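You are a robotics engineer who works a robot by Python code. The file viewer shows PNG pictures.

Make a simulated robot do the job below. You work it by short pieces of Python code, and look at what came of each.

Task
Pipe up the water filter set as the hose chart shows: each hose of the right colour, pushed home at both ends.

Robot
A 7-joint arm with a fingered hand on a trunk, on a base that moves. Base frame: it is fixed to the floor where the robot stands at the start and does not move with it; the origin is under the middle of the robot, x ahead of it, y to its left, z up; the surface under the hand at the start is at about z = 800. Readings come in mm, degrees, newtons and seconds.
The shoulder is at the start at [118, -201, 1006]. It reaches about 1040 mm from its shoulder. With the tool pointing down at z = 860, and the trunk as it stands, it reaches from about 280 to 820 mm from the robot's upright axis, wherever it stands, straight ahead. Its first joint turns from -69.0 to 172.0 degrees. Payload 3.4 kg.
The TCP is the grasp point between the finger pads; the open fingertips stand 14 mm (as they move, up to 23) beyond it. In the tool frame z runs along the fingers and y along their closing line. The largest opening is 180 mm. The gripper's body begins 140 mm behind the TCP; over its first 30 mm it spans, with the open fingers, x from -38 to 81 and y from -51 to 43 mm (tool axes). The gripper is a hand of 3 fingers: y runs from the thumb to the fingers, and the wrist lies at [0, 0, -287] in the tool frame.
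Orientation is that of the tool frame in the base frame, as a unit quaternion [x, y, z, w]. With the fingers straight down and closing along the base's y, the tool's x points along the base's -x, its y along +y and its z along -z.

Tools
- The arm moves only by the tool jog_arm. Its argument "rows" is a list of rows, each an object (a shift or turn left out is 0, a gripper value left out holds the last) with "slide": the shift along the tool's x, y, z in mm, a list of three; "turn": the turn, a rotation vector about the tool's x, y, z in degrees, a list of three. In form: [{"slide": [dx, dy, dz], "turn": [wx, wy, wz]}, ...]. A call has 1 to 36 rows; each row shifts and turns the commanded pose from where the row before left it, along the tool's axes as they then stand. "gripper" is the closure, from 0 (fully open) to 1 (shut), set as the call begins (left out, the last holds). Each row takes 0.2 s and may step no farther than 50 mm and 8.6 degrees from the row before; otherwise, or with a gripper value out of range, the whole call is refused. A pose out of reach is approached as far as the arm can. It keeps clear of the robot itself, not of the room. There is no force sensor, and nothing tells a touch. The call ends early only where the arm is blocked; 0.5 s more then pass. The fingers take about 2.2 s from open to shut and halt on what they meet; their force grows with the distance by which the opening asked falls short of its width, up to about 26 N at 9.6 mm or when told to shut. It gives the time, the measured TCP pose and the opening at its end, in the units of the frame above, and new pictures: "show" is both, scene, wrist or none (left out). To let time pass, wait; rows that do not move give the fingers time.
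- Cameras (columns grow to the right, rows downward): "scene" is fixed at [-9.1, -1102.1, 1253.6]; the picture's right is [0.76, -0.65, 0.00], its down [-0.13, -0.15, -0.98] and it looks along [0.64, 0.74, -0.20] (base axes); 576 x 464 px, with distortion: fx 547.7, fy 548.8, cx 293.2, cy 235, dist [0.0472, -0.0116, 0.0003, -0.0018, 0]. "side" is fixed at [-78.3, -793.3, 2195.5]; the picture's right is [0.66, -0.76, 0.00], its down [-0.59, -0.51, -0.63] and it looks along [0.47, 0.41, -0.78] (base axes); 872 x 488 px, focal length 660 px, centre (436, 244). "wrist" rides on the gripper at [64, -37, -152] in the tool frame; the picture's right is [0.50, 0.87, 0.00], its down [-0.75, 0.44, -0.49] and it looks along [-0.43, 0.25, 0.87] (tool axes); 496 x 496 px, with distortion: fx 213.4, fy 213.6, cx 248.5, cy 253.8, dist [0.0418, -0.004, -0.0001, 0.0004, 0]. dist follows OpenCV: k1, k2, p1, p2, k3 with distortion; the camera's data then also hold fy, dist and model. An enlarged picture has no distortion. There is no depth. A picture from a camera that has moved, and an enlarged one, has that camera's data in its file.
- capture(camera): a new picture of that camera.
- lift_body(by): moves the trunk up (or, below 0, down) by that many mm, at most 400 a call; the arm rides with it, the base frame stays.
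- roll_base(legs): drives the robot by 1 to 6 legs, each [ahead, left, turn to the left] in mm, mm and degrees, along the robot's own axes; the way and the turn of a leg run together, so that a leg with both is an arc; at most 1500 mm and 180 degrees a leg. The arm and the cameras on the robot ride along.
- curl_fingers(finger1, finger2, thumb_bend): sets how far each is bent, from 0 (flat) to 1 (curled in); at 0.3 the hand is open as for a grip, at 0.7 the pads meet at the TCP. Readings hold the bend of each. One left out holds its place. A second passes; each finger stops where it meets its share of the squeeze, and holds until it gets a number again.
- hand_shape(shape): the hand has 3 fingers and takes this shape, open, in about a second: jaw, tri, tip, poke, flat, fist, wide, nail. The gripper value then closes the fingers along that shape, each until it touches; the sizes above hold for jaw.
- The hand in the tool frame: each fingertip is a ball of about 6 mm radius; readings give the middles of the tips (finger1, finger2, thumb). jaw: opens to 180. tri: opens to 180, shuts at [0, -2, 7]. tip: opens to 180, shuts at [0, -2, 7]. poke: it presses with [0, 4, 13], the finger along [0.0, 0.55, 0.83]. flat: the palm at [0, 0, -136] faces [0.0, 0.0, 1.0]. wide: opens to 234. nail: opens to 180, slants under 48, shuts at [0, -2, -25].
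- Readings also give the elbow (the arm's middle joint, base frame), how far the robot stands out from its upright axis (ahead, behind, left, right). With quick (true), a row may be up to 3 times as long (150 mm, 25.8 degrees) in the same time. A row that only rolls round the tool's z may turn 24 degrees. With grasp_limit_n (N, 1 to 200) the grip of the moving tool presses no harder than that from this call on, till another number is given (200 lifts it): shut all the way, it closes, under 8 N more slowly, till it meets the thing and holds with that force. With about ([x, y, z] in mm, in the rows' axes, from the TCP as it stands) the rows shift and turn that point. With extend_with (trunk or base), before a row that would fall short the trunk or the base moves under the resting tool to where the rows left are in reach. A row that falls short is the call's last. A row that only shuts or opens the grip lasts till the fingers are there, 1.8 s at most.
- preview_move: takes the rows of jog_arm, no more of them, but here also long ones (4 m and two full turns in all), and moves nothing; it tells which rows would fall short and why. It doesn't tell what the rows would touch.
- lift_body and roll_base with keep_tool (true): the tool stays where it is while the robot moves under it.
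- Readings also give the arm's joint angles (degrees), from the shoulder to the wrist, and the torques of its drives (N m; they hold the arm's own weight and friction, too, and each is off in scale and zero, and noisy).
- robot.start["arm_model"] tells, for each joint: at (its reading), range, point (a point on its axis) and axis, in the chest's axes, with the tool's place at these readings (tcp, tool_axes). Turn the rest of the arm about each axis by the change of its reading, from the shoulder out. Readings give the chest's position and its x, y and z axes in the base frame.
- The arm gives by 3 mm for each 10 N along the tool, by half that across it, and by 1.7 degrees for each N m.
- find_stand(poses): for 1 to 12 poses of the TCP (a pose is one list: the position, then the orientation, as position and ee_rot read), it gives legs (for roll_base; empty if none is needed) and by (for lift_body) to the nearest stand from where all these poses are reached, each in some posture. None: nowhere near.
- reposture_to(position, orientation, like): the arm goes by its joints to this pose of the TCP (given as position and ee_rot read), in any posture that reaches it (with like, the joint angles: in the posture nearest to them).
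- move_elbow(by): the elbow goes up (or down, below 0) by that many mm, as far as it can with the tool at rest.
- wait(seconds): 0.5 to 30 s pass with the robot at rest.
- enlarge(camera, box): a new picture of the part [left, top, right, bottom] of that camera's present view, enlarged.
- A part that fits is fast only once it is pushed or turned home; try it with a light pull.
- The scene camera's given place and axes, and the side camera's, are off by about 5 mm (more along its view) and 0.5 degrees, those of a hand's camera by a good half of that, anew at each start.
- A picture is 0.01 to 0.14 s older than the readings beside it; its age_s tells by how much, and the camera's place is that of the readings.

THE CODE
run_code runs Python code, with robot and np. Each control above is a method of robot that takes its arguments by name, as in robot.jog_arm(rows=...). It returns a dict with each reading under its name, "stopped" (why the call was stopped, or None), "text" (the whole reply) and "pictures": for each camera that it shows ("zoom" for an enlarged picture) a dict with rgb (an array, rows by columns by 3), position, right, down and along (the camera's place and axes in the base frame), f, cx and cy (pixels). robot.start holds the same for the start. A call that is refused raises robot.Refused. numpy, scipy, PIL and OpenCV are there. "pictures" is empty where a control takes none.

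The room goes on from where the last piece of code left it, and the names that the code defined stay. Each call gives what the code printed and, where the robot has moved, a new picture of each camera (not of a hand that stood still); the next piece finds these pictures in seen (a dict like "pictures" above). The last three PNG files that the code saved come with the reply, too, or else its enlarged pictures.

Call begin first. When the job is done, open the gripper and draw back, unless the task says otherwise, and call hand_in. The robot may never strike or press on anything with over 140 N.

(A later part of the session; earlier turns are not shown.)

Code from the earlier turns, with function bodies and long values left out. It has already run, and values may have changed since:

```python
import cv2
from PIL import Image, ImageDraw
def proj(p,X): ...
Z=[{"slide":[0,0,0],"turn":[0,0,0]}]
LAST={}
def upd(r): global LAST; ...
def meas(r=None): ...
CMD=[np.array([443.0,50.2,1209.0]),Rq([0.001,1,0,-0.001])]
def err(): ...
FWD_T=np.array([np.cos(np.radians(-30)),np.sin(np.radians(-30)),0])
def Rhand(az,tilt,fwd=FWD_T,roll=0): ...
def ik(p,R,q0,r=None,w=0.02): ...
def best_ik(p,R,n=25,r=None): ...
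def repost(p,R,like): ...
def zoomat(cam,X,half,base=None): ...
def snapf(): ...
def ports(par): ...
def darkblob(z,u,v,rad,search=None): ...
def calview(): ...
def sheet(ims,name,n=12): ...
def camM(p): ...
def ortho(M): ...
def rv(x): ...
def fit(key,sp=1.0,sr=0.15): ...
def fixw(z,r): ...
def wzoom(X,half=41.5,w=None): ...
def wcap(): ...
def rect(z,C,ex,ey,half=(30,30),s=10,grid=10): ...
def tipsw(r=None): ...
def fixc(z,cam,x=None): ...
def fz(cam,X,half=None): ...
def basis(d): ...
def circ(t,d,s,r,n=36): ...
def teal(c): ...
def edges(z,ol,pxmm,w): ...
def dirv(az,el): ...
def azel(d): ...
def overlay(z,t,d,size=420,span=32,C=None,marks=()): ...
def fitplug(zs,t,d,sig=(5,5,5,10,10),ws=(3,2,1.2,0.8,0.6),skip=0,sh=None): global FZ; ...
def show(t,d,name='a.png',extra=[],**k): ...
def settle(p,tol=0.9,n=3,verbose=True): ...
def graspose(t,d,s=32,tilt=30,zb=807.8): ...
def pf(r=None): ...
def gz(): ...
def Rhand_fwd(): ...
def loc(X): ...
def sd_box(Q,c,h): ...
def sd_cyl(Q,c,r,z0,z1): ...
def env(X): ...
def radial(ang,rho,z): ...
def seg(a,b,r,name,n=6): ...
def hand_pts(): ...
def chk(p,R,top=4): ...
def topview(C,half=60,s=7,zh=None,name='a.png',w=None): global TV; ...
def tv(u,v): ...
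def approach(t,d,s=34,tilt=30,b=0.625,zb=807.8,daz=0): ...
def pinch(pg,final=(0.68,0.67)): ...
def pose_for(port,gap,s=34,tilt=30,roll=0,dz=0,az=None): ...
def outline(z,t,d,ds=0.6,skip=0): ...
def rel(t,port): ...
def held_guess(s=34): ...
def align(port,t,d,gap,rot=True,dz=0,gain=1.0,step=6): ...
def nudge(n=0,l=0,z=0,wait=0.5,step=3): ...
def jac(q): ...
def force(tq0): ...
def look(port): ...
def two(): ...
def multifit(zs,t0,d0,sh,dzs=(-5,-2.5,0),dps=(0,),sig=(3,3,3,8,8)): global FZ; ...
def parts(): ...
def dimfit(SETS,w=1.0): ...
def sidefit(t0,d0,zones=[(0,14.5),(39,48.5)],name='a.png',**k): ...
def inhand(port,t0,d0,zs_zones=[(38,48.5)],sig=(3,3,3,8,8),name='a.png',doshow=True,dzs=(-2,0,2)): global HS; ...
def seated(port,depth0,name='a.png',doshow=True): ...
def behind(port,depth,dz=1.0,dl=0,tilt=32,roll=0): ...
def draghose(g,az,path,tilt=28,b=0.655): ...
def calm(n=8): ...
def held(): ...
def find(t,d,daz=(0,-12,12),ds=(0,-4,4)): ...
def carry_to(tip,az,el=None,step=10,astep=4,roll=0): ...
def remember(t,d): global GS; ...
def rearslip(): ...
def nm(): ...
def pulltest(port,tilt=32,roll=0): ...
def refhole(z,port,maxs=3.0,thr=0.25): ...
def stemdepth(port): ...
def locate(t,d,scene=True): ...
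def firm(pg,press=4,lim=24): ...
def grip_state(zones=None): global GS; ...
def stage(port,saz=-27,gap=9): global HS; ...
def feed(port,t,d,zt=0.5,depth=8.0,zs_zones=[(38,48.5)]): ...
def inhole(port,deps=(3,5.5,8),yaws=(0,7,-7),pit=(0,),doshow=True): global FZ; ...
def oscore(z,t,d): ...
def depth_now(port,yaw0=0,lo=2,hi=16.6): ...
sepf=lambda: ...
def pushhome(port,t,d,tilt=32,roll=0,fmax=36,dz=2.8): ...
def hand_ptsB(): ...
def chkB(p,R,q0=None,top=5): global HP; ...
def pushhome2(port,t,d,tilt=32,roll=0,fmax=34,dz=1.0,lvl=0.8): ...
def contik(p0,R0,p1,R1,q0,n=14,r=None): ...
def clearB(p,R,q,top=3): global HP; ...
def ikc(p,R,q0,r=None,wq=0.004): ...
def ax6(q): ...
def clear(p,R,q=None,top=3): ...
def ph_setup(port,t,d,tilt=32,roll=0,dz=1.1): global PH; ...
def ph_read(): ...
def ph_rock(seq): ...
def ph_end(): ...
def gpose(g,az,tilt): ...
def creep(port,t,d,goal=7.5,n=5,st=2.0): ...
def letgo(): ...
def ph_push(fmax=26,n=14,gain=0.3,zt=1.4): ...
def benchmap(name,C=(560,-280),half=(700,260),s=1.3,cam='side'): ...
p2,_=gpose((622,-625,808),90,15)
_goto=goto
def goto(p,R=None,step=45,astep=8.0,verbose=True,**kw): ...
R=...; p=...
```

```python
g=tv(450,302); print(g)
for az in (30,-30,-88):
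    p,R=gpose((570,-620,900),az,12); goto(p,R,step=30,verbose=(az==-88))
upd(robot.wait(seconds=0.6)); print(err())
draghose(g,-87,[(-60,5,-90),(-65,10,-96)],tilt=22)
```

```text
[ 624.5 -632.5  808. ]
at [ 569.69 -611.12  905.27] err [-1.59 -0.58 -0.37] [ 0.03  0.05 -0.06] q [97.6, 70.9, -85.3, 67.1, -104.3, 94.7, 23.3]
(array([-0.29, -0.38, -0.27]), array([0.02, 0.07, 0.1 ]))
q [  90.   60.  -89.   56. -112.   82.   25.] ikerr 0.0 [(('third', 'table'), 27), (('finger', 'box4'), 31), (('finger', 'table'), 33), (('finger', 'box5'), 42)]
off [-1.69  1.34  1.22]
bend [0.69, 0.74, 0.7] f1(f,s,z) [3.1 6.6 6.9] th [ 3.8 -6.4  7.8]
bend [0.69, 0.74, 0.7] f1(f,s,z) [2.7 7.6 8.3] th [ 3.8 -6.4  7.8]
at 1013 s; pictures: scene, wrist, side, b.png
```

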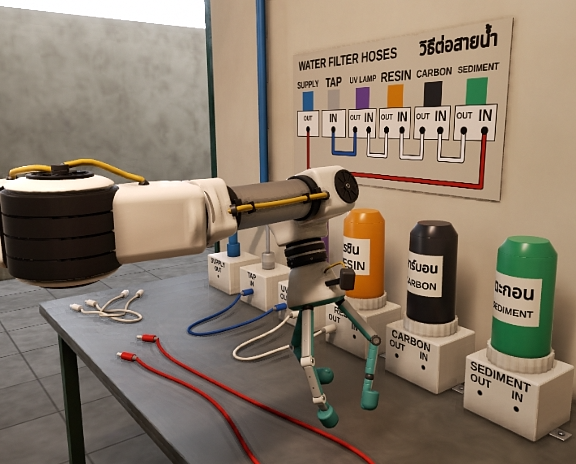

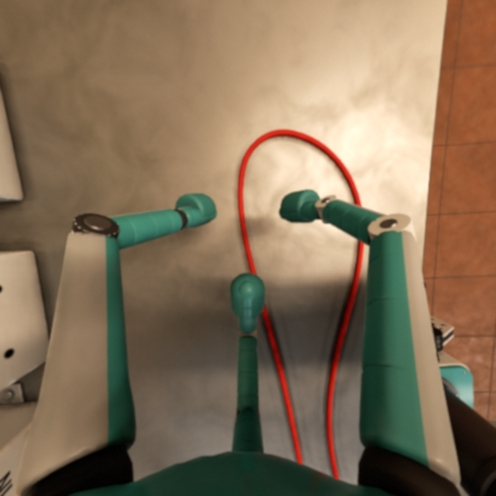

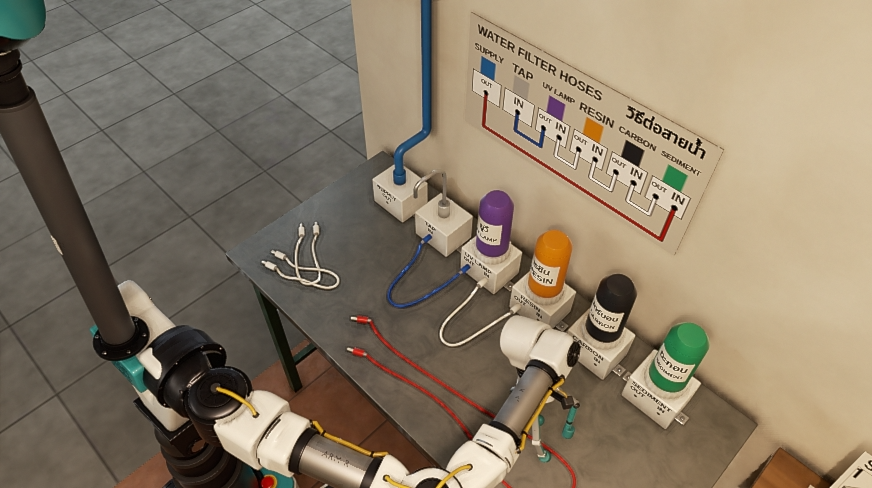

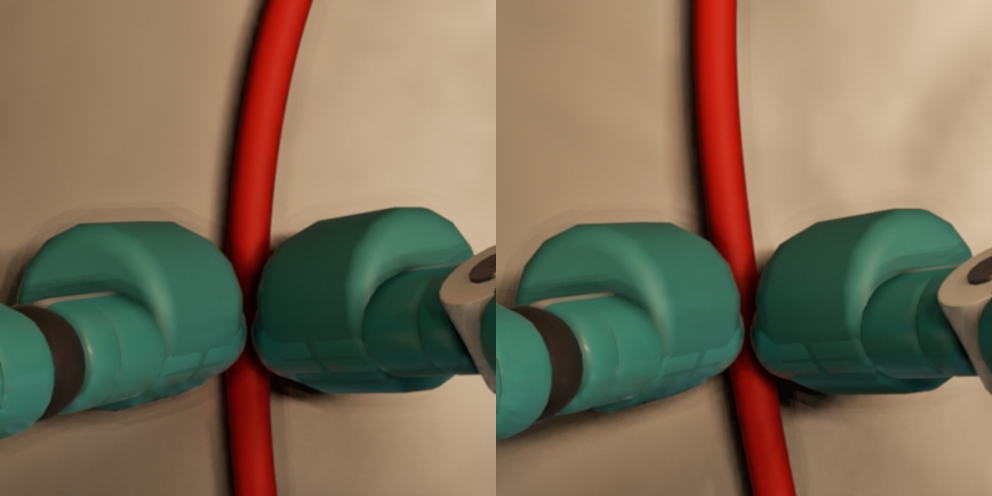

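```python
upd(robot.curl_fingers(finger1=0.60,thumb_bend=0.60))
for g,az in [((520,-450,930),-55),((510,-200,940),-25),((500,50,900),0)]:
    p,R=gpose(g,az,20); goto(p,R,step=40,verbose=False)
upd(robot.wait(seconds=0.6)); chk(*meas())
topview([485,90],half=80,s=5.5,name=nm())
Image.fromarray(fz('scene',np.array([490,150,805.]),half=50)['rgb']).save(nm())
```

```text
q [  99.   21.  -87.  110. -106.   92.   28.] ikerr 0.0 [(('third', 'table'), 122), (('finger', 'table'), 125), (('camera', 'spout'), 185), (('finger', 'spout'), 196)]
at 1021 s; pictures: scene, wrist, side, p44.png, p45.png
```

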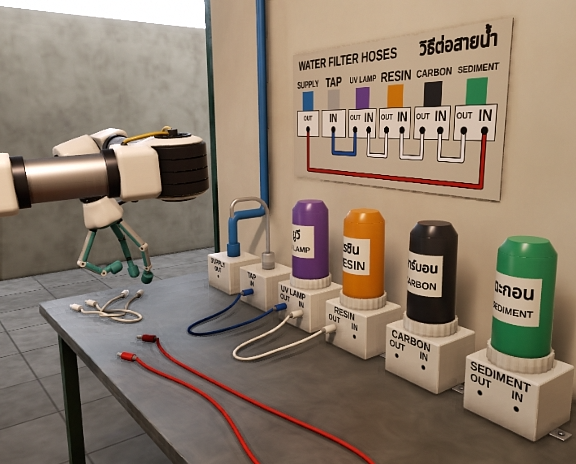

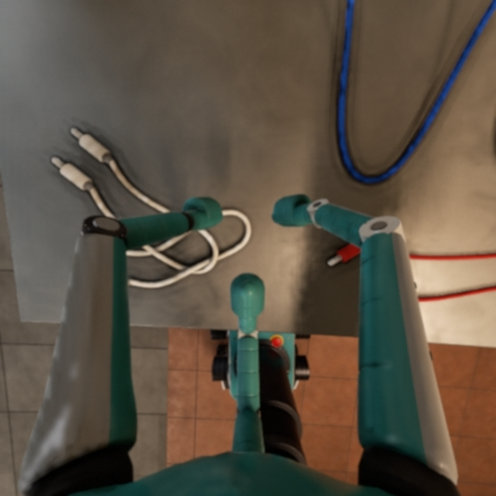

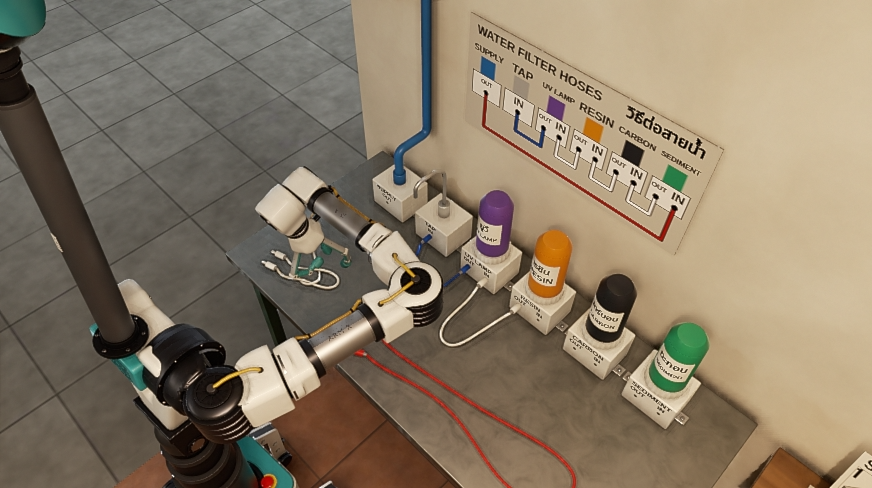

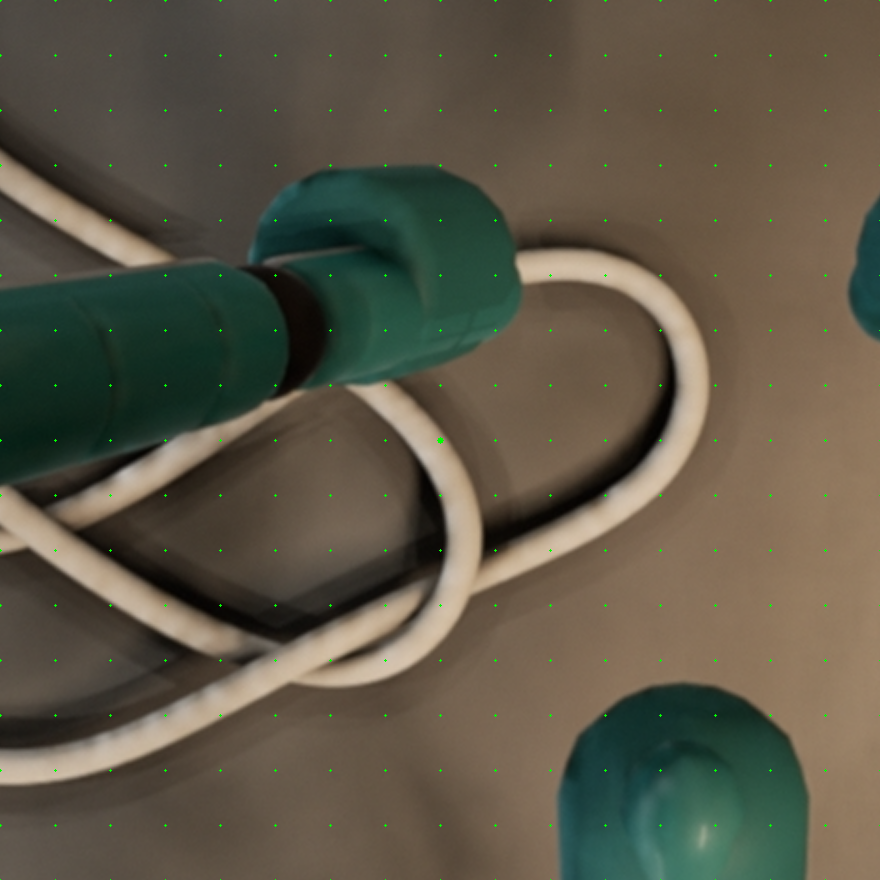

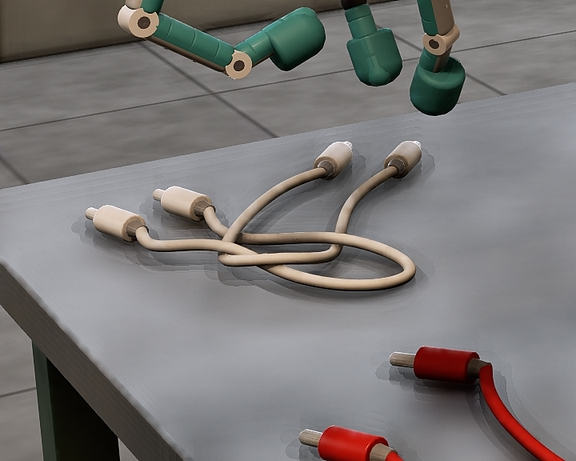

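```python
GH=3.5*FWD_T+np.array([0,0,7.])
def hpose(g,az,tilt): R=Rhand(az,tilt); return np.array(g,float)-R@GH,R
def nip(g,az,tilt=22,b=0.655,z=807.0,press=3,close=[(0.678,0.678),(0.692,0.69),(0.703,0.696)]):
    p,R=hpose([g[0],g[1],z],az,tilt); chk(p,R)
    upd(robot.curl_fingers(finger1=b,thumb_bend=b))
    goto(p+[0,0,max(30,CMD[0][2]-p[2])],R,verbose=False,grasp_limit_n=12); goto(p+[0,0,10],step=10,verbose=False); settle(p+[0,0,10],n=2,verbose=False)
    ims=[gz()['rgb']]; tq0=np.array(LAST['joint torques'])
    goto(CMD[0]+[0,0,-10-press],step=4,verbose=False); upd(robot.wait(seconds=0.5)); print('off',meas()[0]-p,force(tq0),tipsw()[[0,2],2])
    for bb in close: upd(robot.curl_fingers(finger1=bb[0],thumb_bend=bb[1])); print(pf(),'sep %.1f'%sepf(),tipsw()[[0,2],2])
    ims.append(gz()['rgb']); return ims
def nipview(): return [gz()['rgb'],fz('scene',meas()[0])['rgb'][:,40:536]]
ims=nip(tv(688,360),8)
goto(CMD[0]+[0,-3,20],step=4,verbose=False); upd(robot.wait(seconds=1.5)); print(pf(),'sep %.1f'%sepf())
sheet([cv2.resize(i,(450,450)) for i in ims+nipview()],nm(),4)
```

```text
q [  92.   23.  -95.  113. -117.   83.   24.] ikerr 0.0 [(('third', 'table'), 25), (('finger', 'table'), 32), (('palm', 'table'), 111), (('wrist', 'table'), 158)]
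off [0.16 1.01 0.32] [ 0.1  0.2 -6.9] [808.53 809.46]
bend [0.65, 0.74, 0.68] f1(f,s,z) [ 8.7 15.7  7.2] th [ 5.8 -9.2  7.1] sep 25.1 [809.35 808.34]
bend [0.68, 0.74, 0.68] f1(f,s,z) [7.7 7.9 7.5] th [ 4.5 -7.9  7. ] sep 16.2 [807.47 806.72]
bend [0.69, 0.74, 0.69] f1(f,s,z) [5.5 8.7 7.6] th [ 4.2 -7.5  8.2] sep 16.3 [807.5  806.42]
bend [0.7, 0.74, 0.69] f1(f,s,z) [2.1 6.3 7. ] th [ 4.2 -7.5  8.2] sep 14.0
at 1036 s; pictures: scene, wrist, side, p46.png
```

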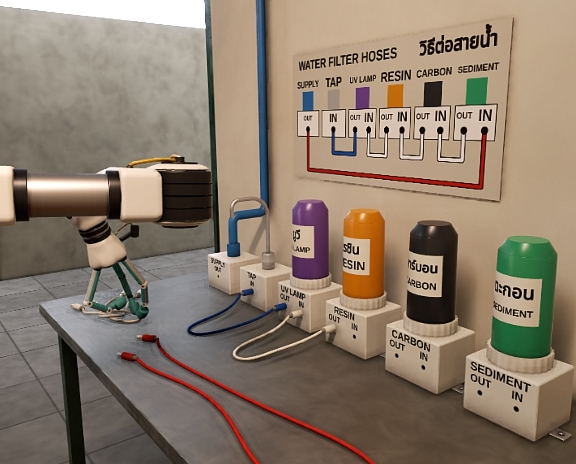

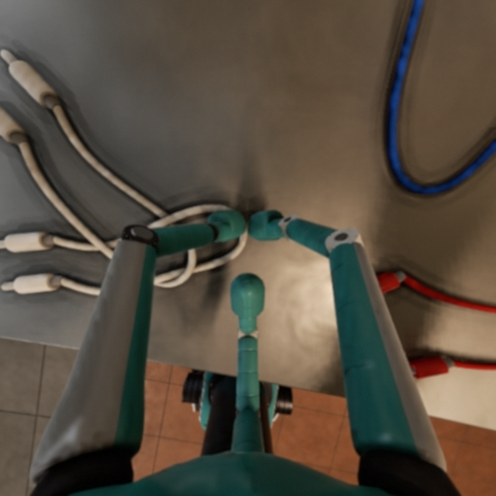

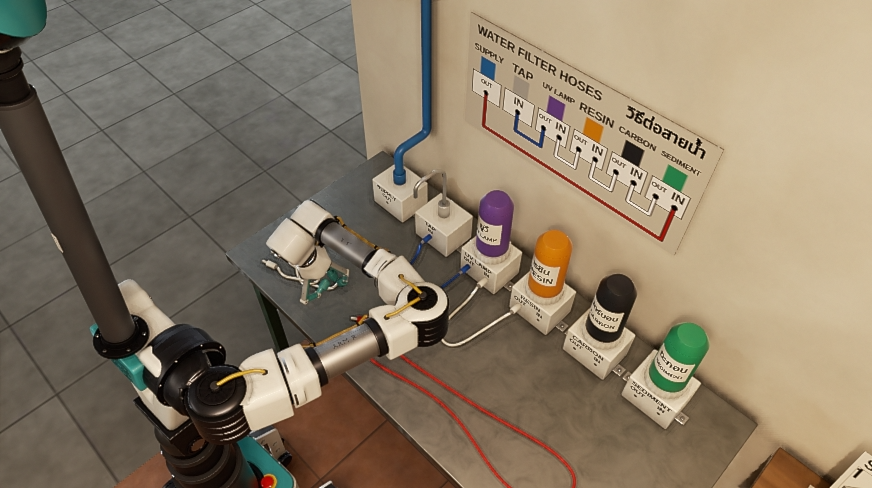

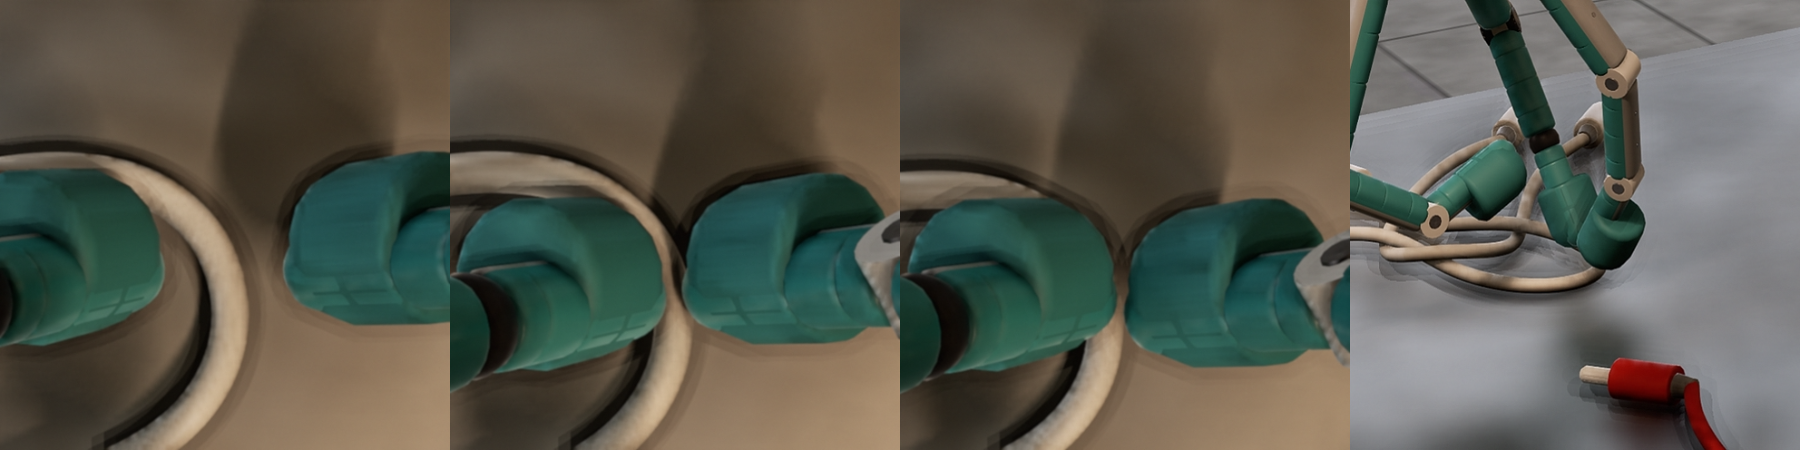

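```python
upd(robot.curl_fingers(finger1=0.5,thumb_bend=0.5))
p,R=gpose((470,110,880),0,10); goto(CMD[0]+[0,0,25],step=15,verbose=False); goto(p,R,step=25,verbose=False); upd(robot.wait(seconds=0.6))
w=wcap(); topview([490,130],half=100,s=4.5,name=nm(),w=w)
zw=wzoom(np.array([490,130,806.]),half=130,w=w); zs=fz('scene',np.array([490,130,805.]),half=42)
Image.fromarray(cv2.resize(zs['rgb'],None,fx=2,fy=2,interpolation=cv2.INTER_CUBIC)).save(nm())
```

```text
at 1041 s; pictures: scene, wrist, side, p47.png, p48.png
```

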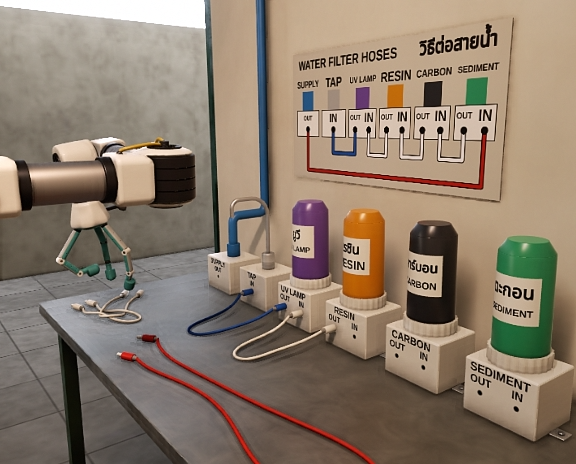

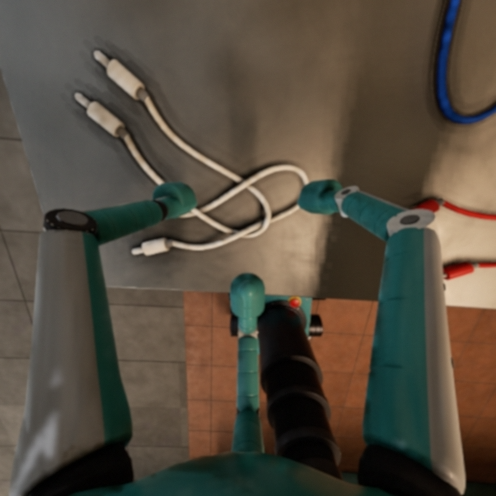

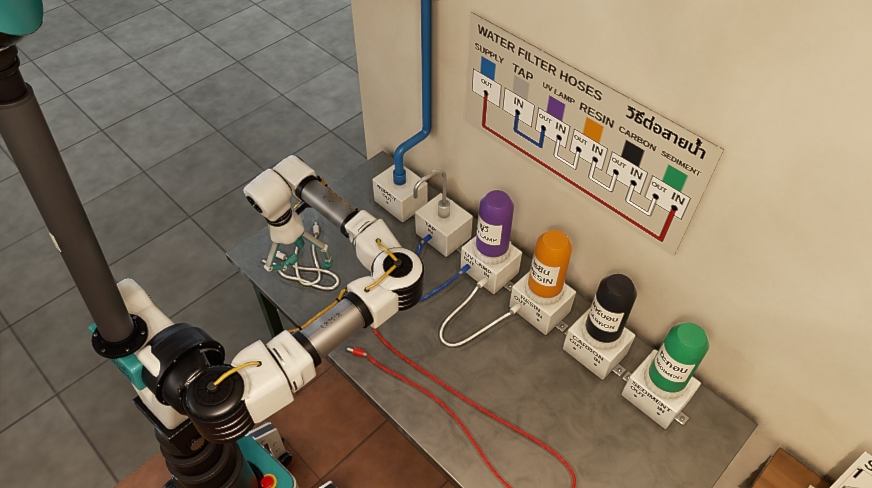

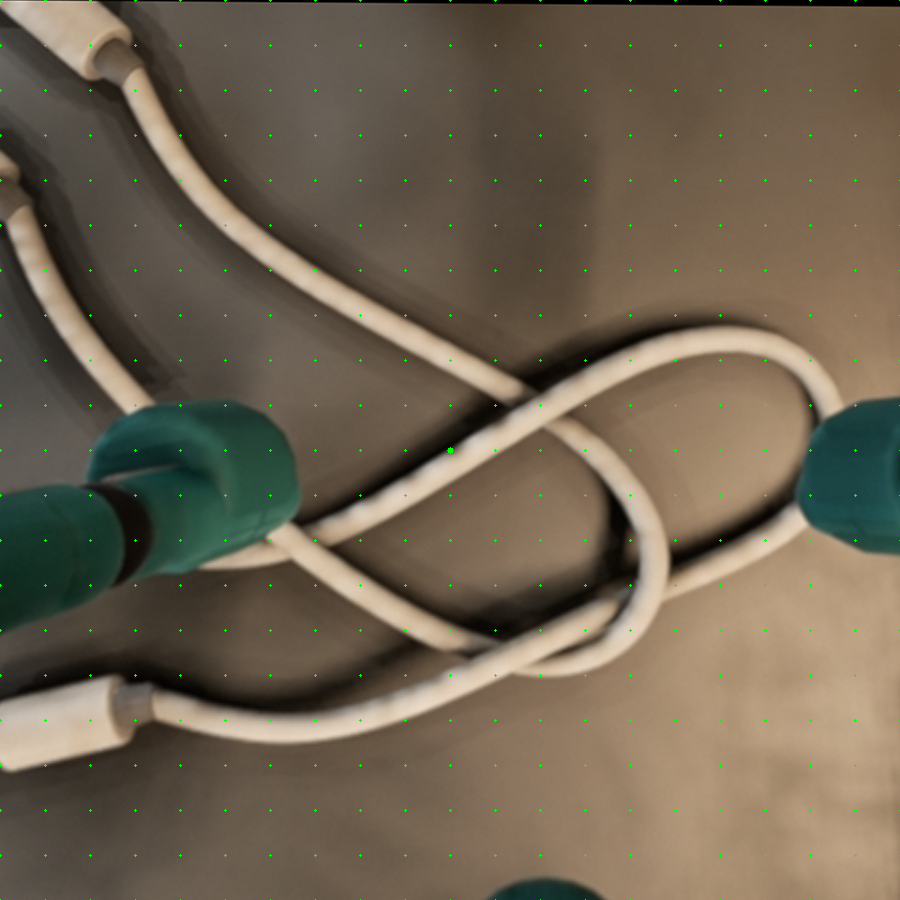

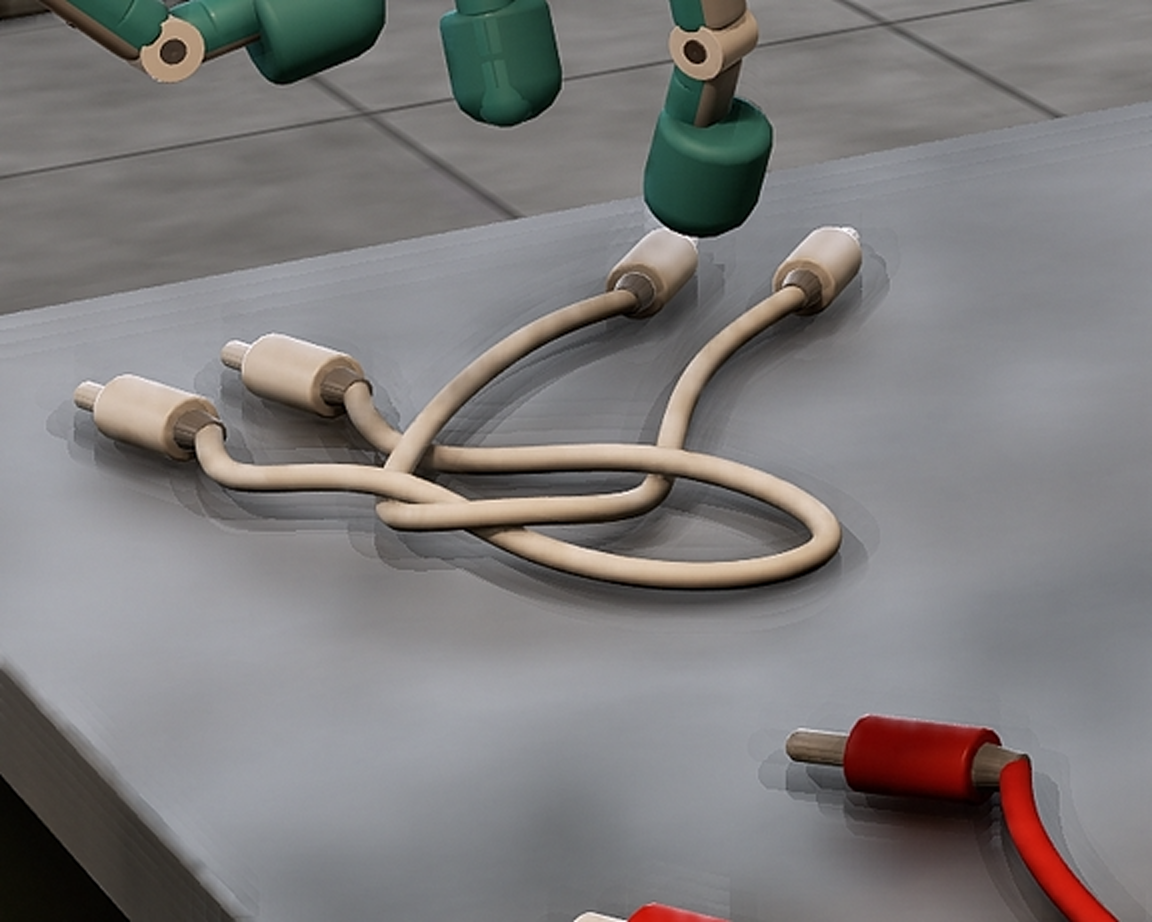

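```python
im=cv2.resize(zs['rgb'],None,fx=2,fy=2,interpolation=cv2.INTER_CUBIC).copy()
pts={'B1':(545,408),'B2':(620,365),'B3':(700,340),'B0':(450,465),'A1':(605,460),'A2':(645,520),'A3':(650,590),'A4':(590,655),'AL':(80,340),'AR':(250,240),'BL':(400,712)}
g=cv2.GaussianBlur(zs['rgb'].astype(np.float32),(0,0),0.7); sc=g[...,0]-g[...,2]
for k,(u,v) in pts.items():
    X=tv(u,v); o=zw['position']; zz=np.arange(798,820,0.5); P=o+(X-o)*((zz-o[2])/(X[2]-o[2]))[:,None]; uv=proj(zs,P)
    s=cv2.remap(sc,uv[None,:,0].astype(np.float32),uv[None,:,1].astype(np.float32),cv2.INTER_LINEAR)[0]
    print(k,X.round(1),'white from/to',zz[s>12].min() if (s>12).any() else None,zz[s>12].max() if (s>12).any() else None)
    for z_,q in zip(zz,uv):
        if z_ in (803,806,809,812): cv2.circle(im,(int(2*q[0]),int(2*q[1])),2,(255,0,0) if z_==803 else (0,160,255),-1)
Image.fromarray(im[250:650,150:900]).resize((1500,800)).save(nm())
```

```text
B1 [499.3 108.9 808. ] white from/to 799.5 813.5
B2 [508.9  92.2 808. ] white from/to 805.0 811.0
B3 [514.4  74.4 808. ] white from/to 802.0 809.5
B0 [486.7 130.  808. ] white from/to 798.0 810.5
A1 [487.8  95.6 808. ] white from/to 803.5 819.0
A2 [474.4  86.7 808. ] white from/to 798.0 819.5
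A3 [458.9  85.6 808. ] white from/to 804.5 816.5
A4 [444.4  98.9 808. ] white from/to 810.0 819.0
AL [514.4 212.2 808. ] white from/to 804.5 812.0
AR [536.7 174.4 808. ] white from/to 798.0 807.0
BL [431.8 141.1 808. ] white from/to 810.5 816.0
at 1041 s; pictures: p49.png
```

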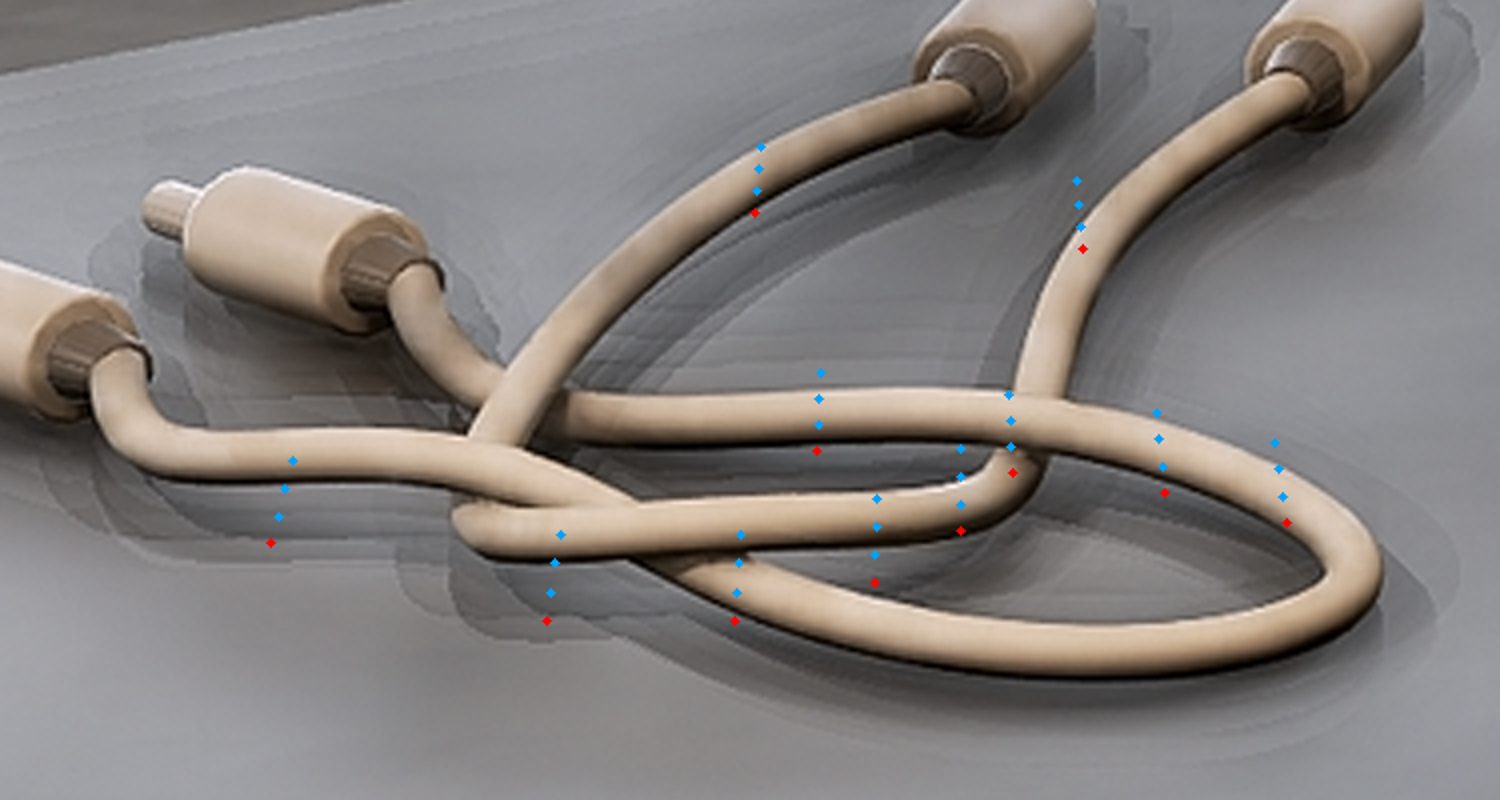

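```python
g=tv(638,505); print(g)
ims=nip(g,26,tilt=20,b=0.66,press=2.5,close=[(0.678,0.678),(0.692,0.69),(0.703,0.697),(0.712,0.702)])
goto(CMD[0]+[0,0,18],step=4,verbose=False); upd(robot.wait(seconds=1.5)); print(pf(),'sep %.1f'%sepf())
sheet([cv2.resize(i,(450,450)) for i in ims+nipview()],nm(),4)
```

```text
[477.78  88.22 808.  ]
q [  92.   21.  -95.  111. -114.   78.    8.] ikerr 0.0 [(('third', 'table'), 28), (('finger', 'table'), 32), (('palm', 'table'), 113), (('wrist', 'table'), 160)]
off [ 0.53 -1.33  0.02] [-1.5  1.1 -6.5] [807.92 807.14]
bend [0.66, 0.74, 0.67] f1(f,s,z) [ 8.1 12.6  7.5] th [  6.8 -11.1   8. ] sep 23.7 [808.61 807.65]
bend [0.66, 0.74, 0.69] f1(f,s,z) [ 6.1 13.4  7.2] th [ 3.  -5.4  5.6] sep 19.1 [808.37 808.78]
bend [0.68, 0.74, 0.69] f1(f,s,z) [6.  8.8 7.5] th [ 4.5 -8.   8.3] sep 16.9 [808.67 807.41]
bend [0.68, 0.74, 0.69] f1(f,s,z) [6.  8.8 7.5] th [ 4.  -6.8  6.2] sep 15.8 [808.52 809.07]
bend [0.67, 0.74, 0.7] f1(f,s,z) [ 5.6 11.   9.7] th [ 3.9 -5.9  7.5] sep 17.1
at 1058 s; pictures: scene, wrist, side, p50.png
```

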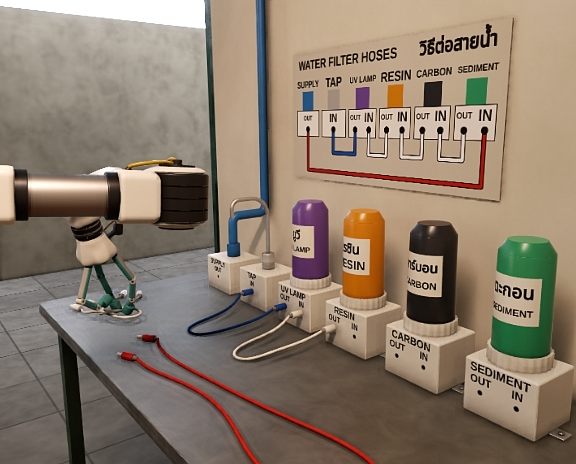

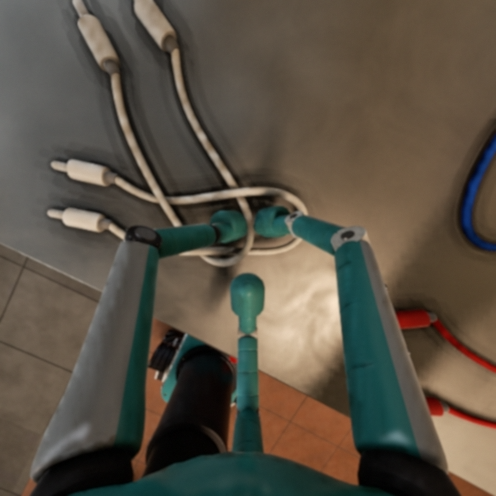

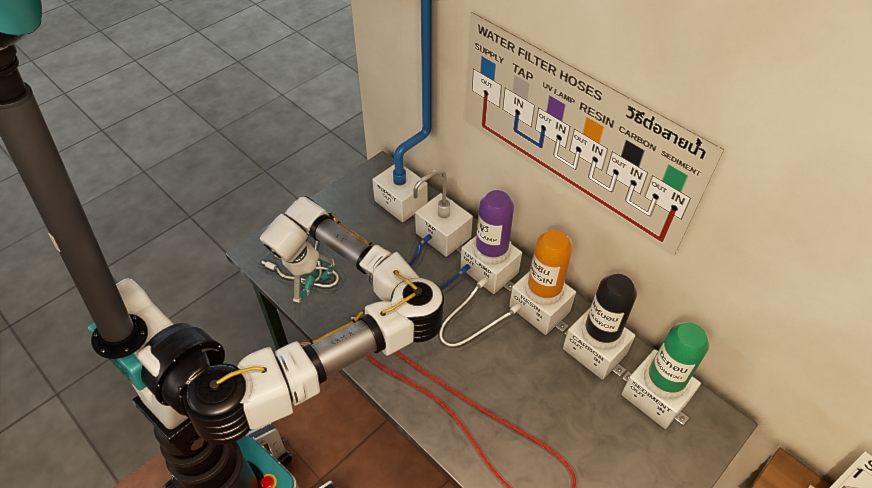

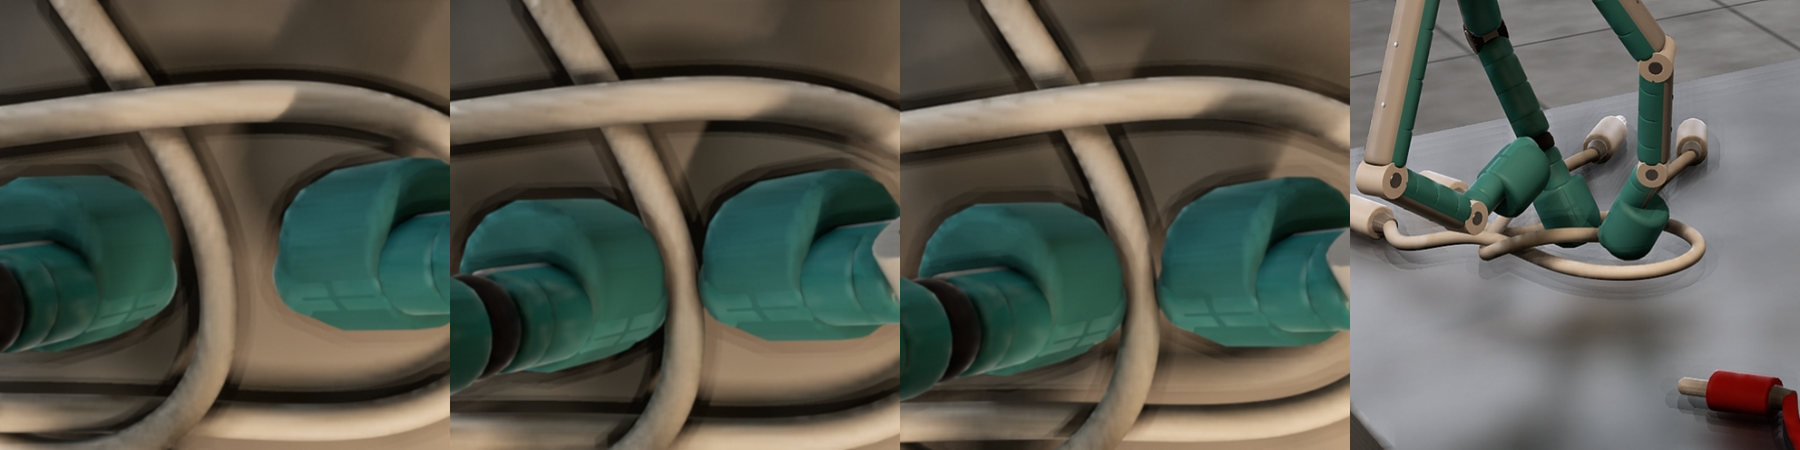

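```python
ims=[]
for dv in ([8,10,40],[10,12,45],[8,10,40]):
    goto(CMD[0]+dv,step=8,verbose=False); upd(robot.wait(seconds=0.7)); print(meas()[0],pf(),'sep %.1f'%sepf())
    ims.append(fz('scene',np.array([500,130,880.]),half=70)['rgb'])
    if sepf()<14.3: break
sheet(ims,nm(),3)
```

```text
[481.9  94.9 868.6] bend [0.67, 0.74, 0.7] f1(f,s,z) [ 5.6 11.   9.7] th [ 3.9 -5.9  7.5] sep 17.1
[490.7 109.2 912.7] bend [0.67, 0.74, 0.7] f1(f,s,z) [ 5.6 11.   9.7] th [ 3.9 -5.9  7.5] sep 17.1
[500.  117.8 952.9] bend [0.67, 0.74, 0.7] f1(f,s,z) [ 4.6 11.6  8.8] th [ 3.9 -5.9  7.5] sep 17.6
at 1065 s; pictures: scene, wrist, side, p51.png
```

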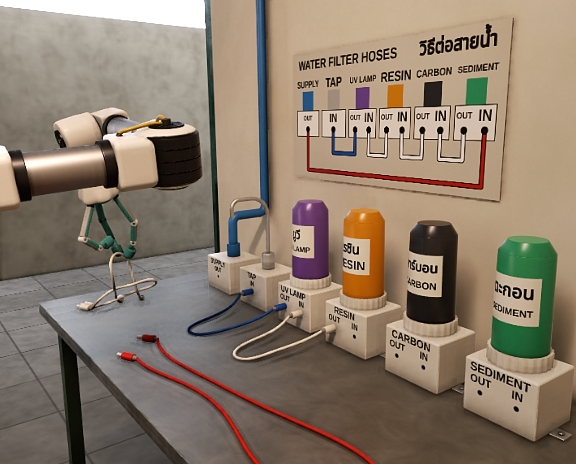

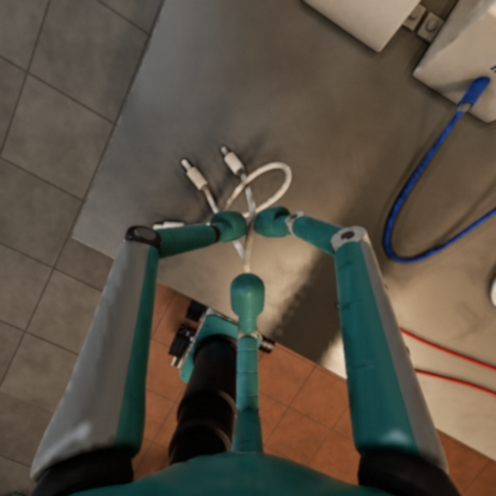

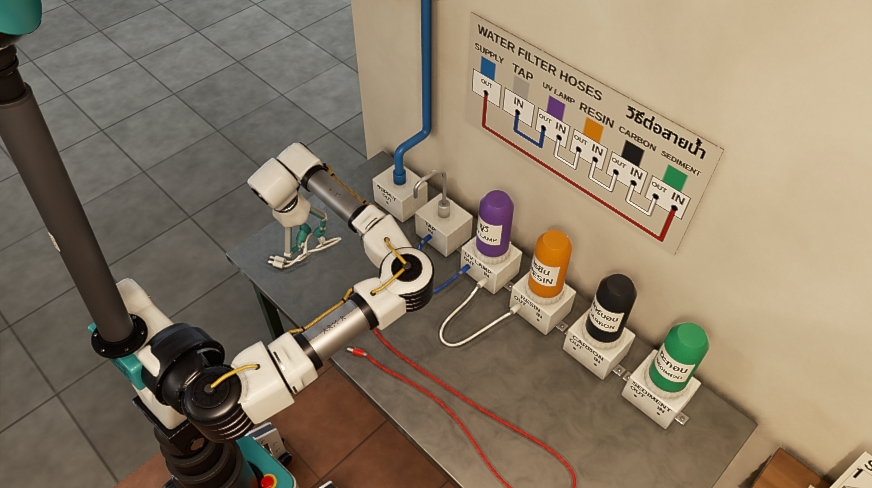

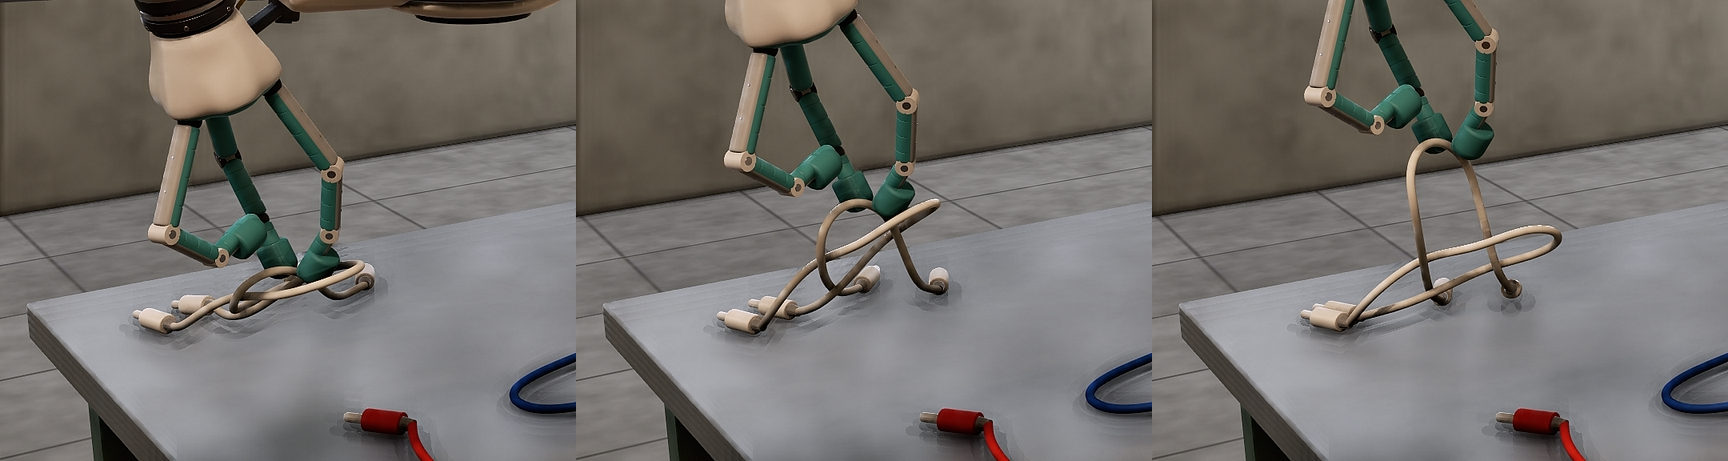

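```python
ims=[]
for dv in ([12,15,30],[10,10,30],[5,5,30],[0,0,25]):
    goto(CMD[0]+dv,step=7,verbose=False); upd(robot.wait(seconds=0.7)); print(meas()[0],pf(),'sep %.1f'%sepf())
    ims.append(fz('scene',np.array([520,150,920.]),half=70)['rgb'][:,60:516])
    if sepf()<14.3: break
sheet(ims,nm(),4)
```

```text
[510.9 131.2 983. ] bend [0.67, 0.74, 0.7] f1(f,s,z) [ 3.6 11.   8.6] th [ 3.9 -5.9  7.5] sep 17.0
[ 521.2  141.4 1012. ] bend [0.67, 0.74, 0.7] f1(f,s,z) [ 3.6 11.   8.6] th [ 3.9 -5.9  7.5] sep 17.0
[ 526.8  146.8 1041.4] bend [0.67, 0.74, 0.7] f1(f,s,z) [ 3.6 11.   8.6] th [ 3.9 -5.9  7.5] sep 17.0
[ 526.2  145.9 1068.3] bend [0.67, 0.74, 0.7] f1(f,s,z) [ 3.6 11.   8.6] th [ 3.9 -5.9  7.5] sep 17.0
at 1074 s; pictures: scene, wrist, side, p52.png
```

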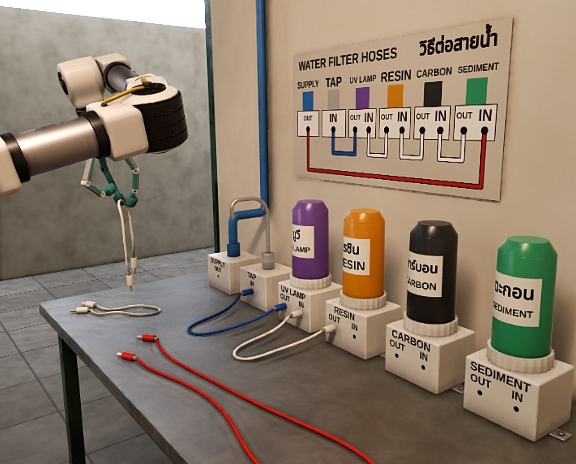

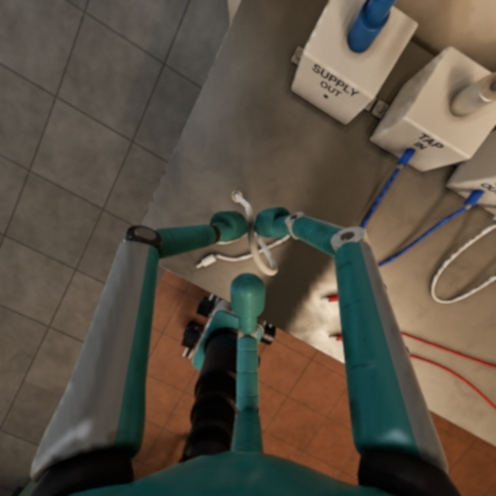

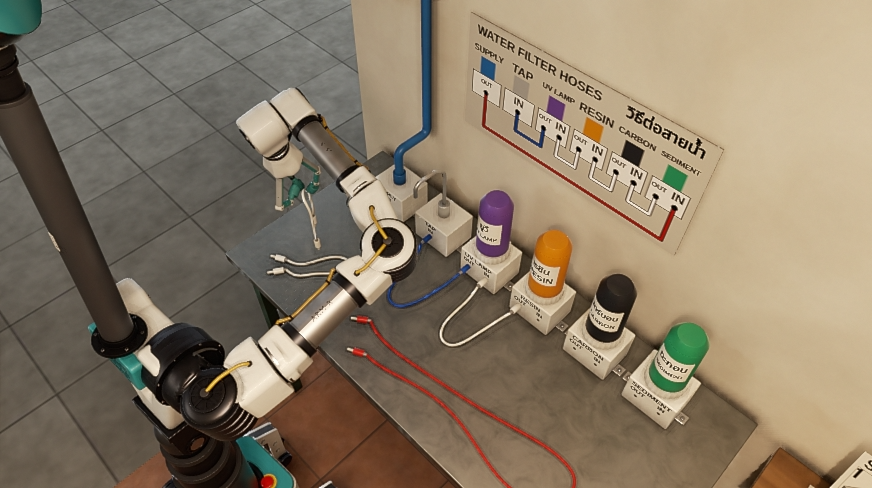

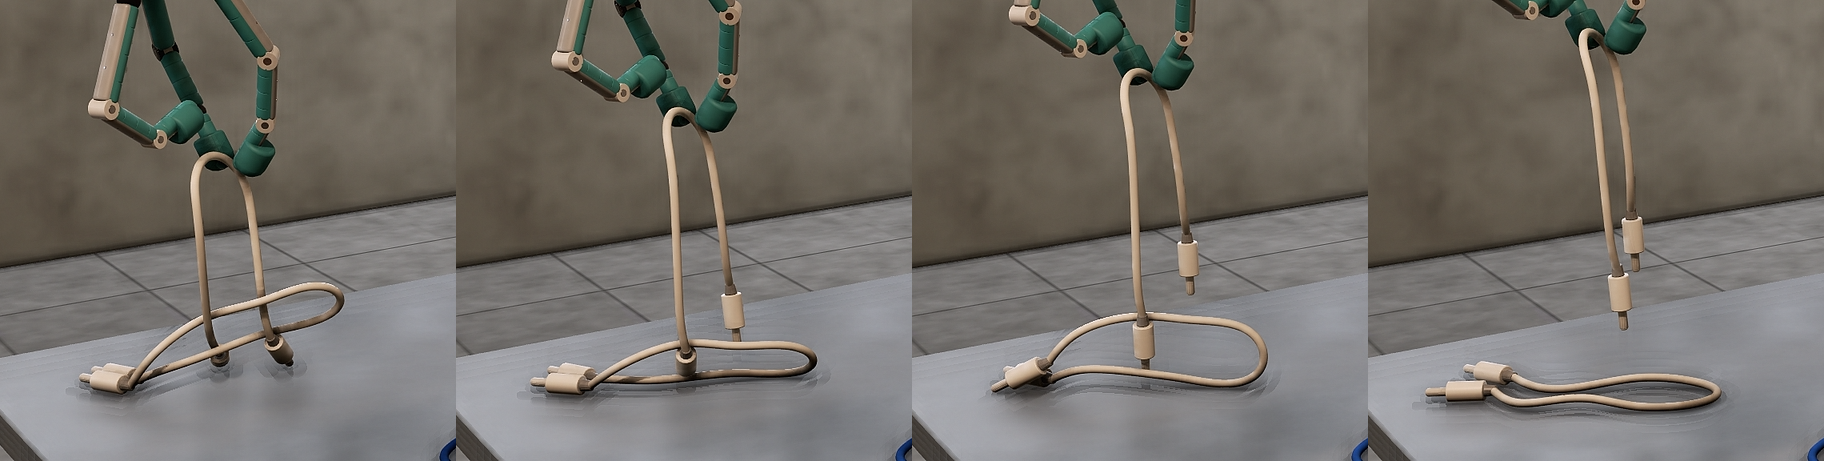

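```python
path=[((525,100,1085),20,18),((520,-150,1085),-20,12),((540,-420,1085),-65,10),((570,-635,1075),-94,10),((625,-640,1060),-94,10)]
q=np.array(LAST['joint angles'])
for g,az,tl in path+[((560,-635,920),-94,10),((440,-628,815),-94,10)]:
    p,R=hpose(g,az,tl); q,e=ik(p,R,q); print(g,q.round(0),round(e,1),clear(p,R,q,2))
for g,az,tl in path[:4]:
    p,R=hpose(g,az,tl); goto(p,R,step=14,astep=3,verbose=False)
    if sepf()<14.3: print('lost',pf()); break
upd(robot.wait(seconds=1.5)); print(pf(),sepf(),LAST['joint angles'])
```

```text
(525, 100, 1085) [111.  16. -76.  92. -90.  98.  -3.] 0.0 [(('finger', 'spout'), 180), (('camera', 'pipe'), 232)]
(520, -150, 1085) [112.  43. -77. 102. -85. 109.  19.] 0.0 [(('finger', 'spout'), 162), (('finger', 'can2'), 223)]
(540, -420, 1085) [114.  64. -82.  86. -94. 115.  24.] 0.0 [(('finger', 'can3'), 155), (('finger', 'can4'), 191)]
(570, -635, 1075) [ 117.   62.  -87.   48. -108.  111.   15.] 0.0 [(('finger', 'can5'), 121), (('finger', 'can4'), 139)]
(625, -640, 1060) [ 115.   51.  -87.   29. -110.  105.    7.] 0.0 [(('finger', 'can5'), 70), (('finger', 'can4'), 96)]
(560, -635, 920) [ 102.   70.  -89.   60. -101.   96.   23.] 0.0 [(('finger', 'can5'), 113), (('palm', 'can4'), 124)]
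(440, -628, 815) [ 95.  89. -96.  85. -99.  83.  32.] 0.0 [(('finger', 'table'), 37), (('third', 'table'), 49)]
bend [0.67, 0.74, 0.7] f1(f,s,z) [ 3.6 11.   8.6] th [ 3.9 -5.9  7.5] 16.955530071336607 [126.2, 62.1, -99.6, 49.8, -101.3, 109.5, 16.8]
at 1093 s; pictures: scene, wrist, side
```

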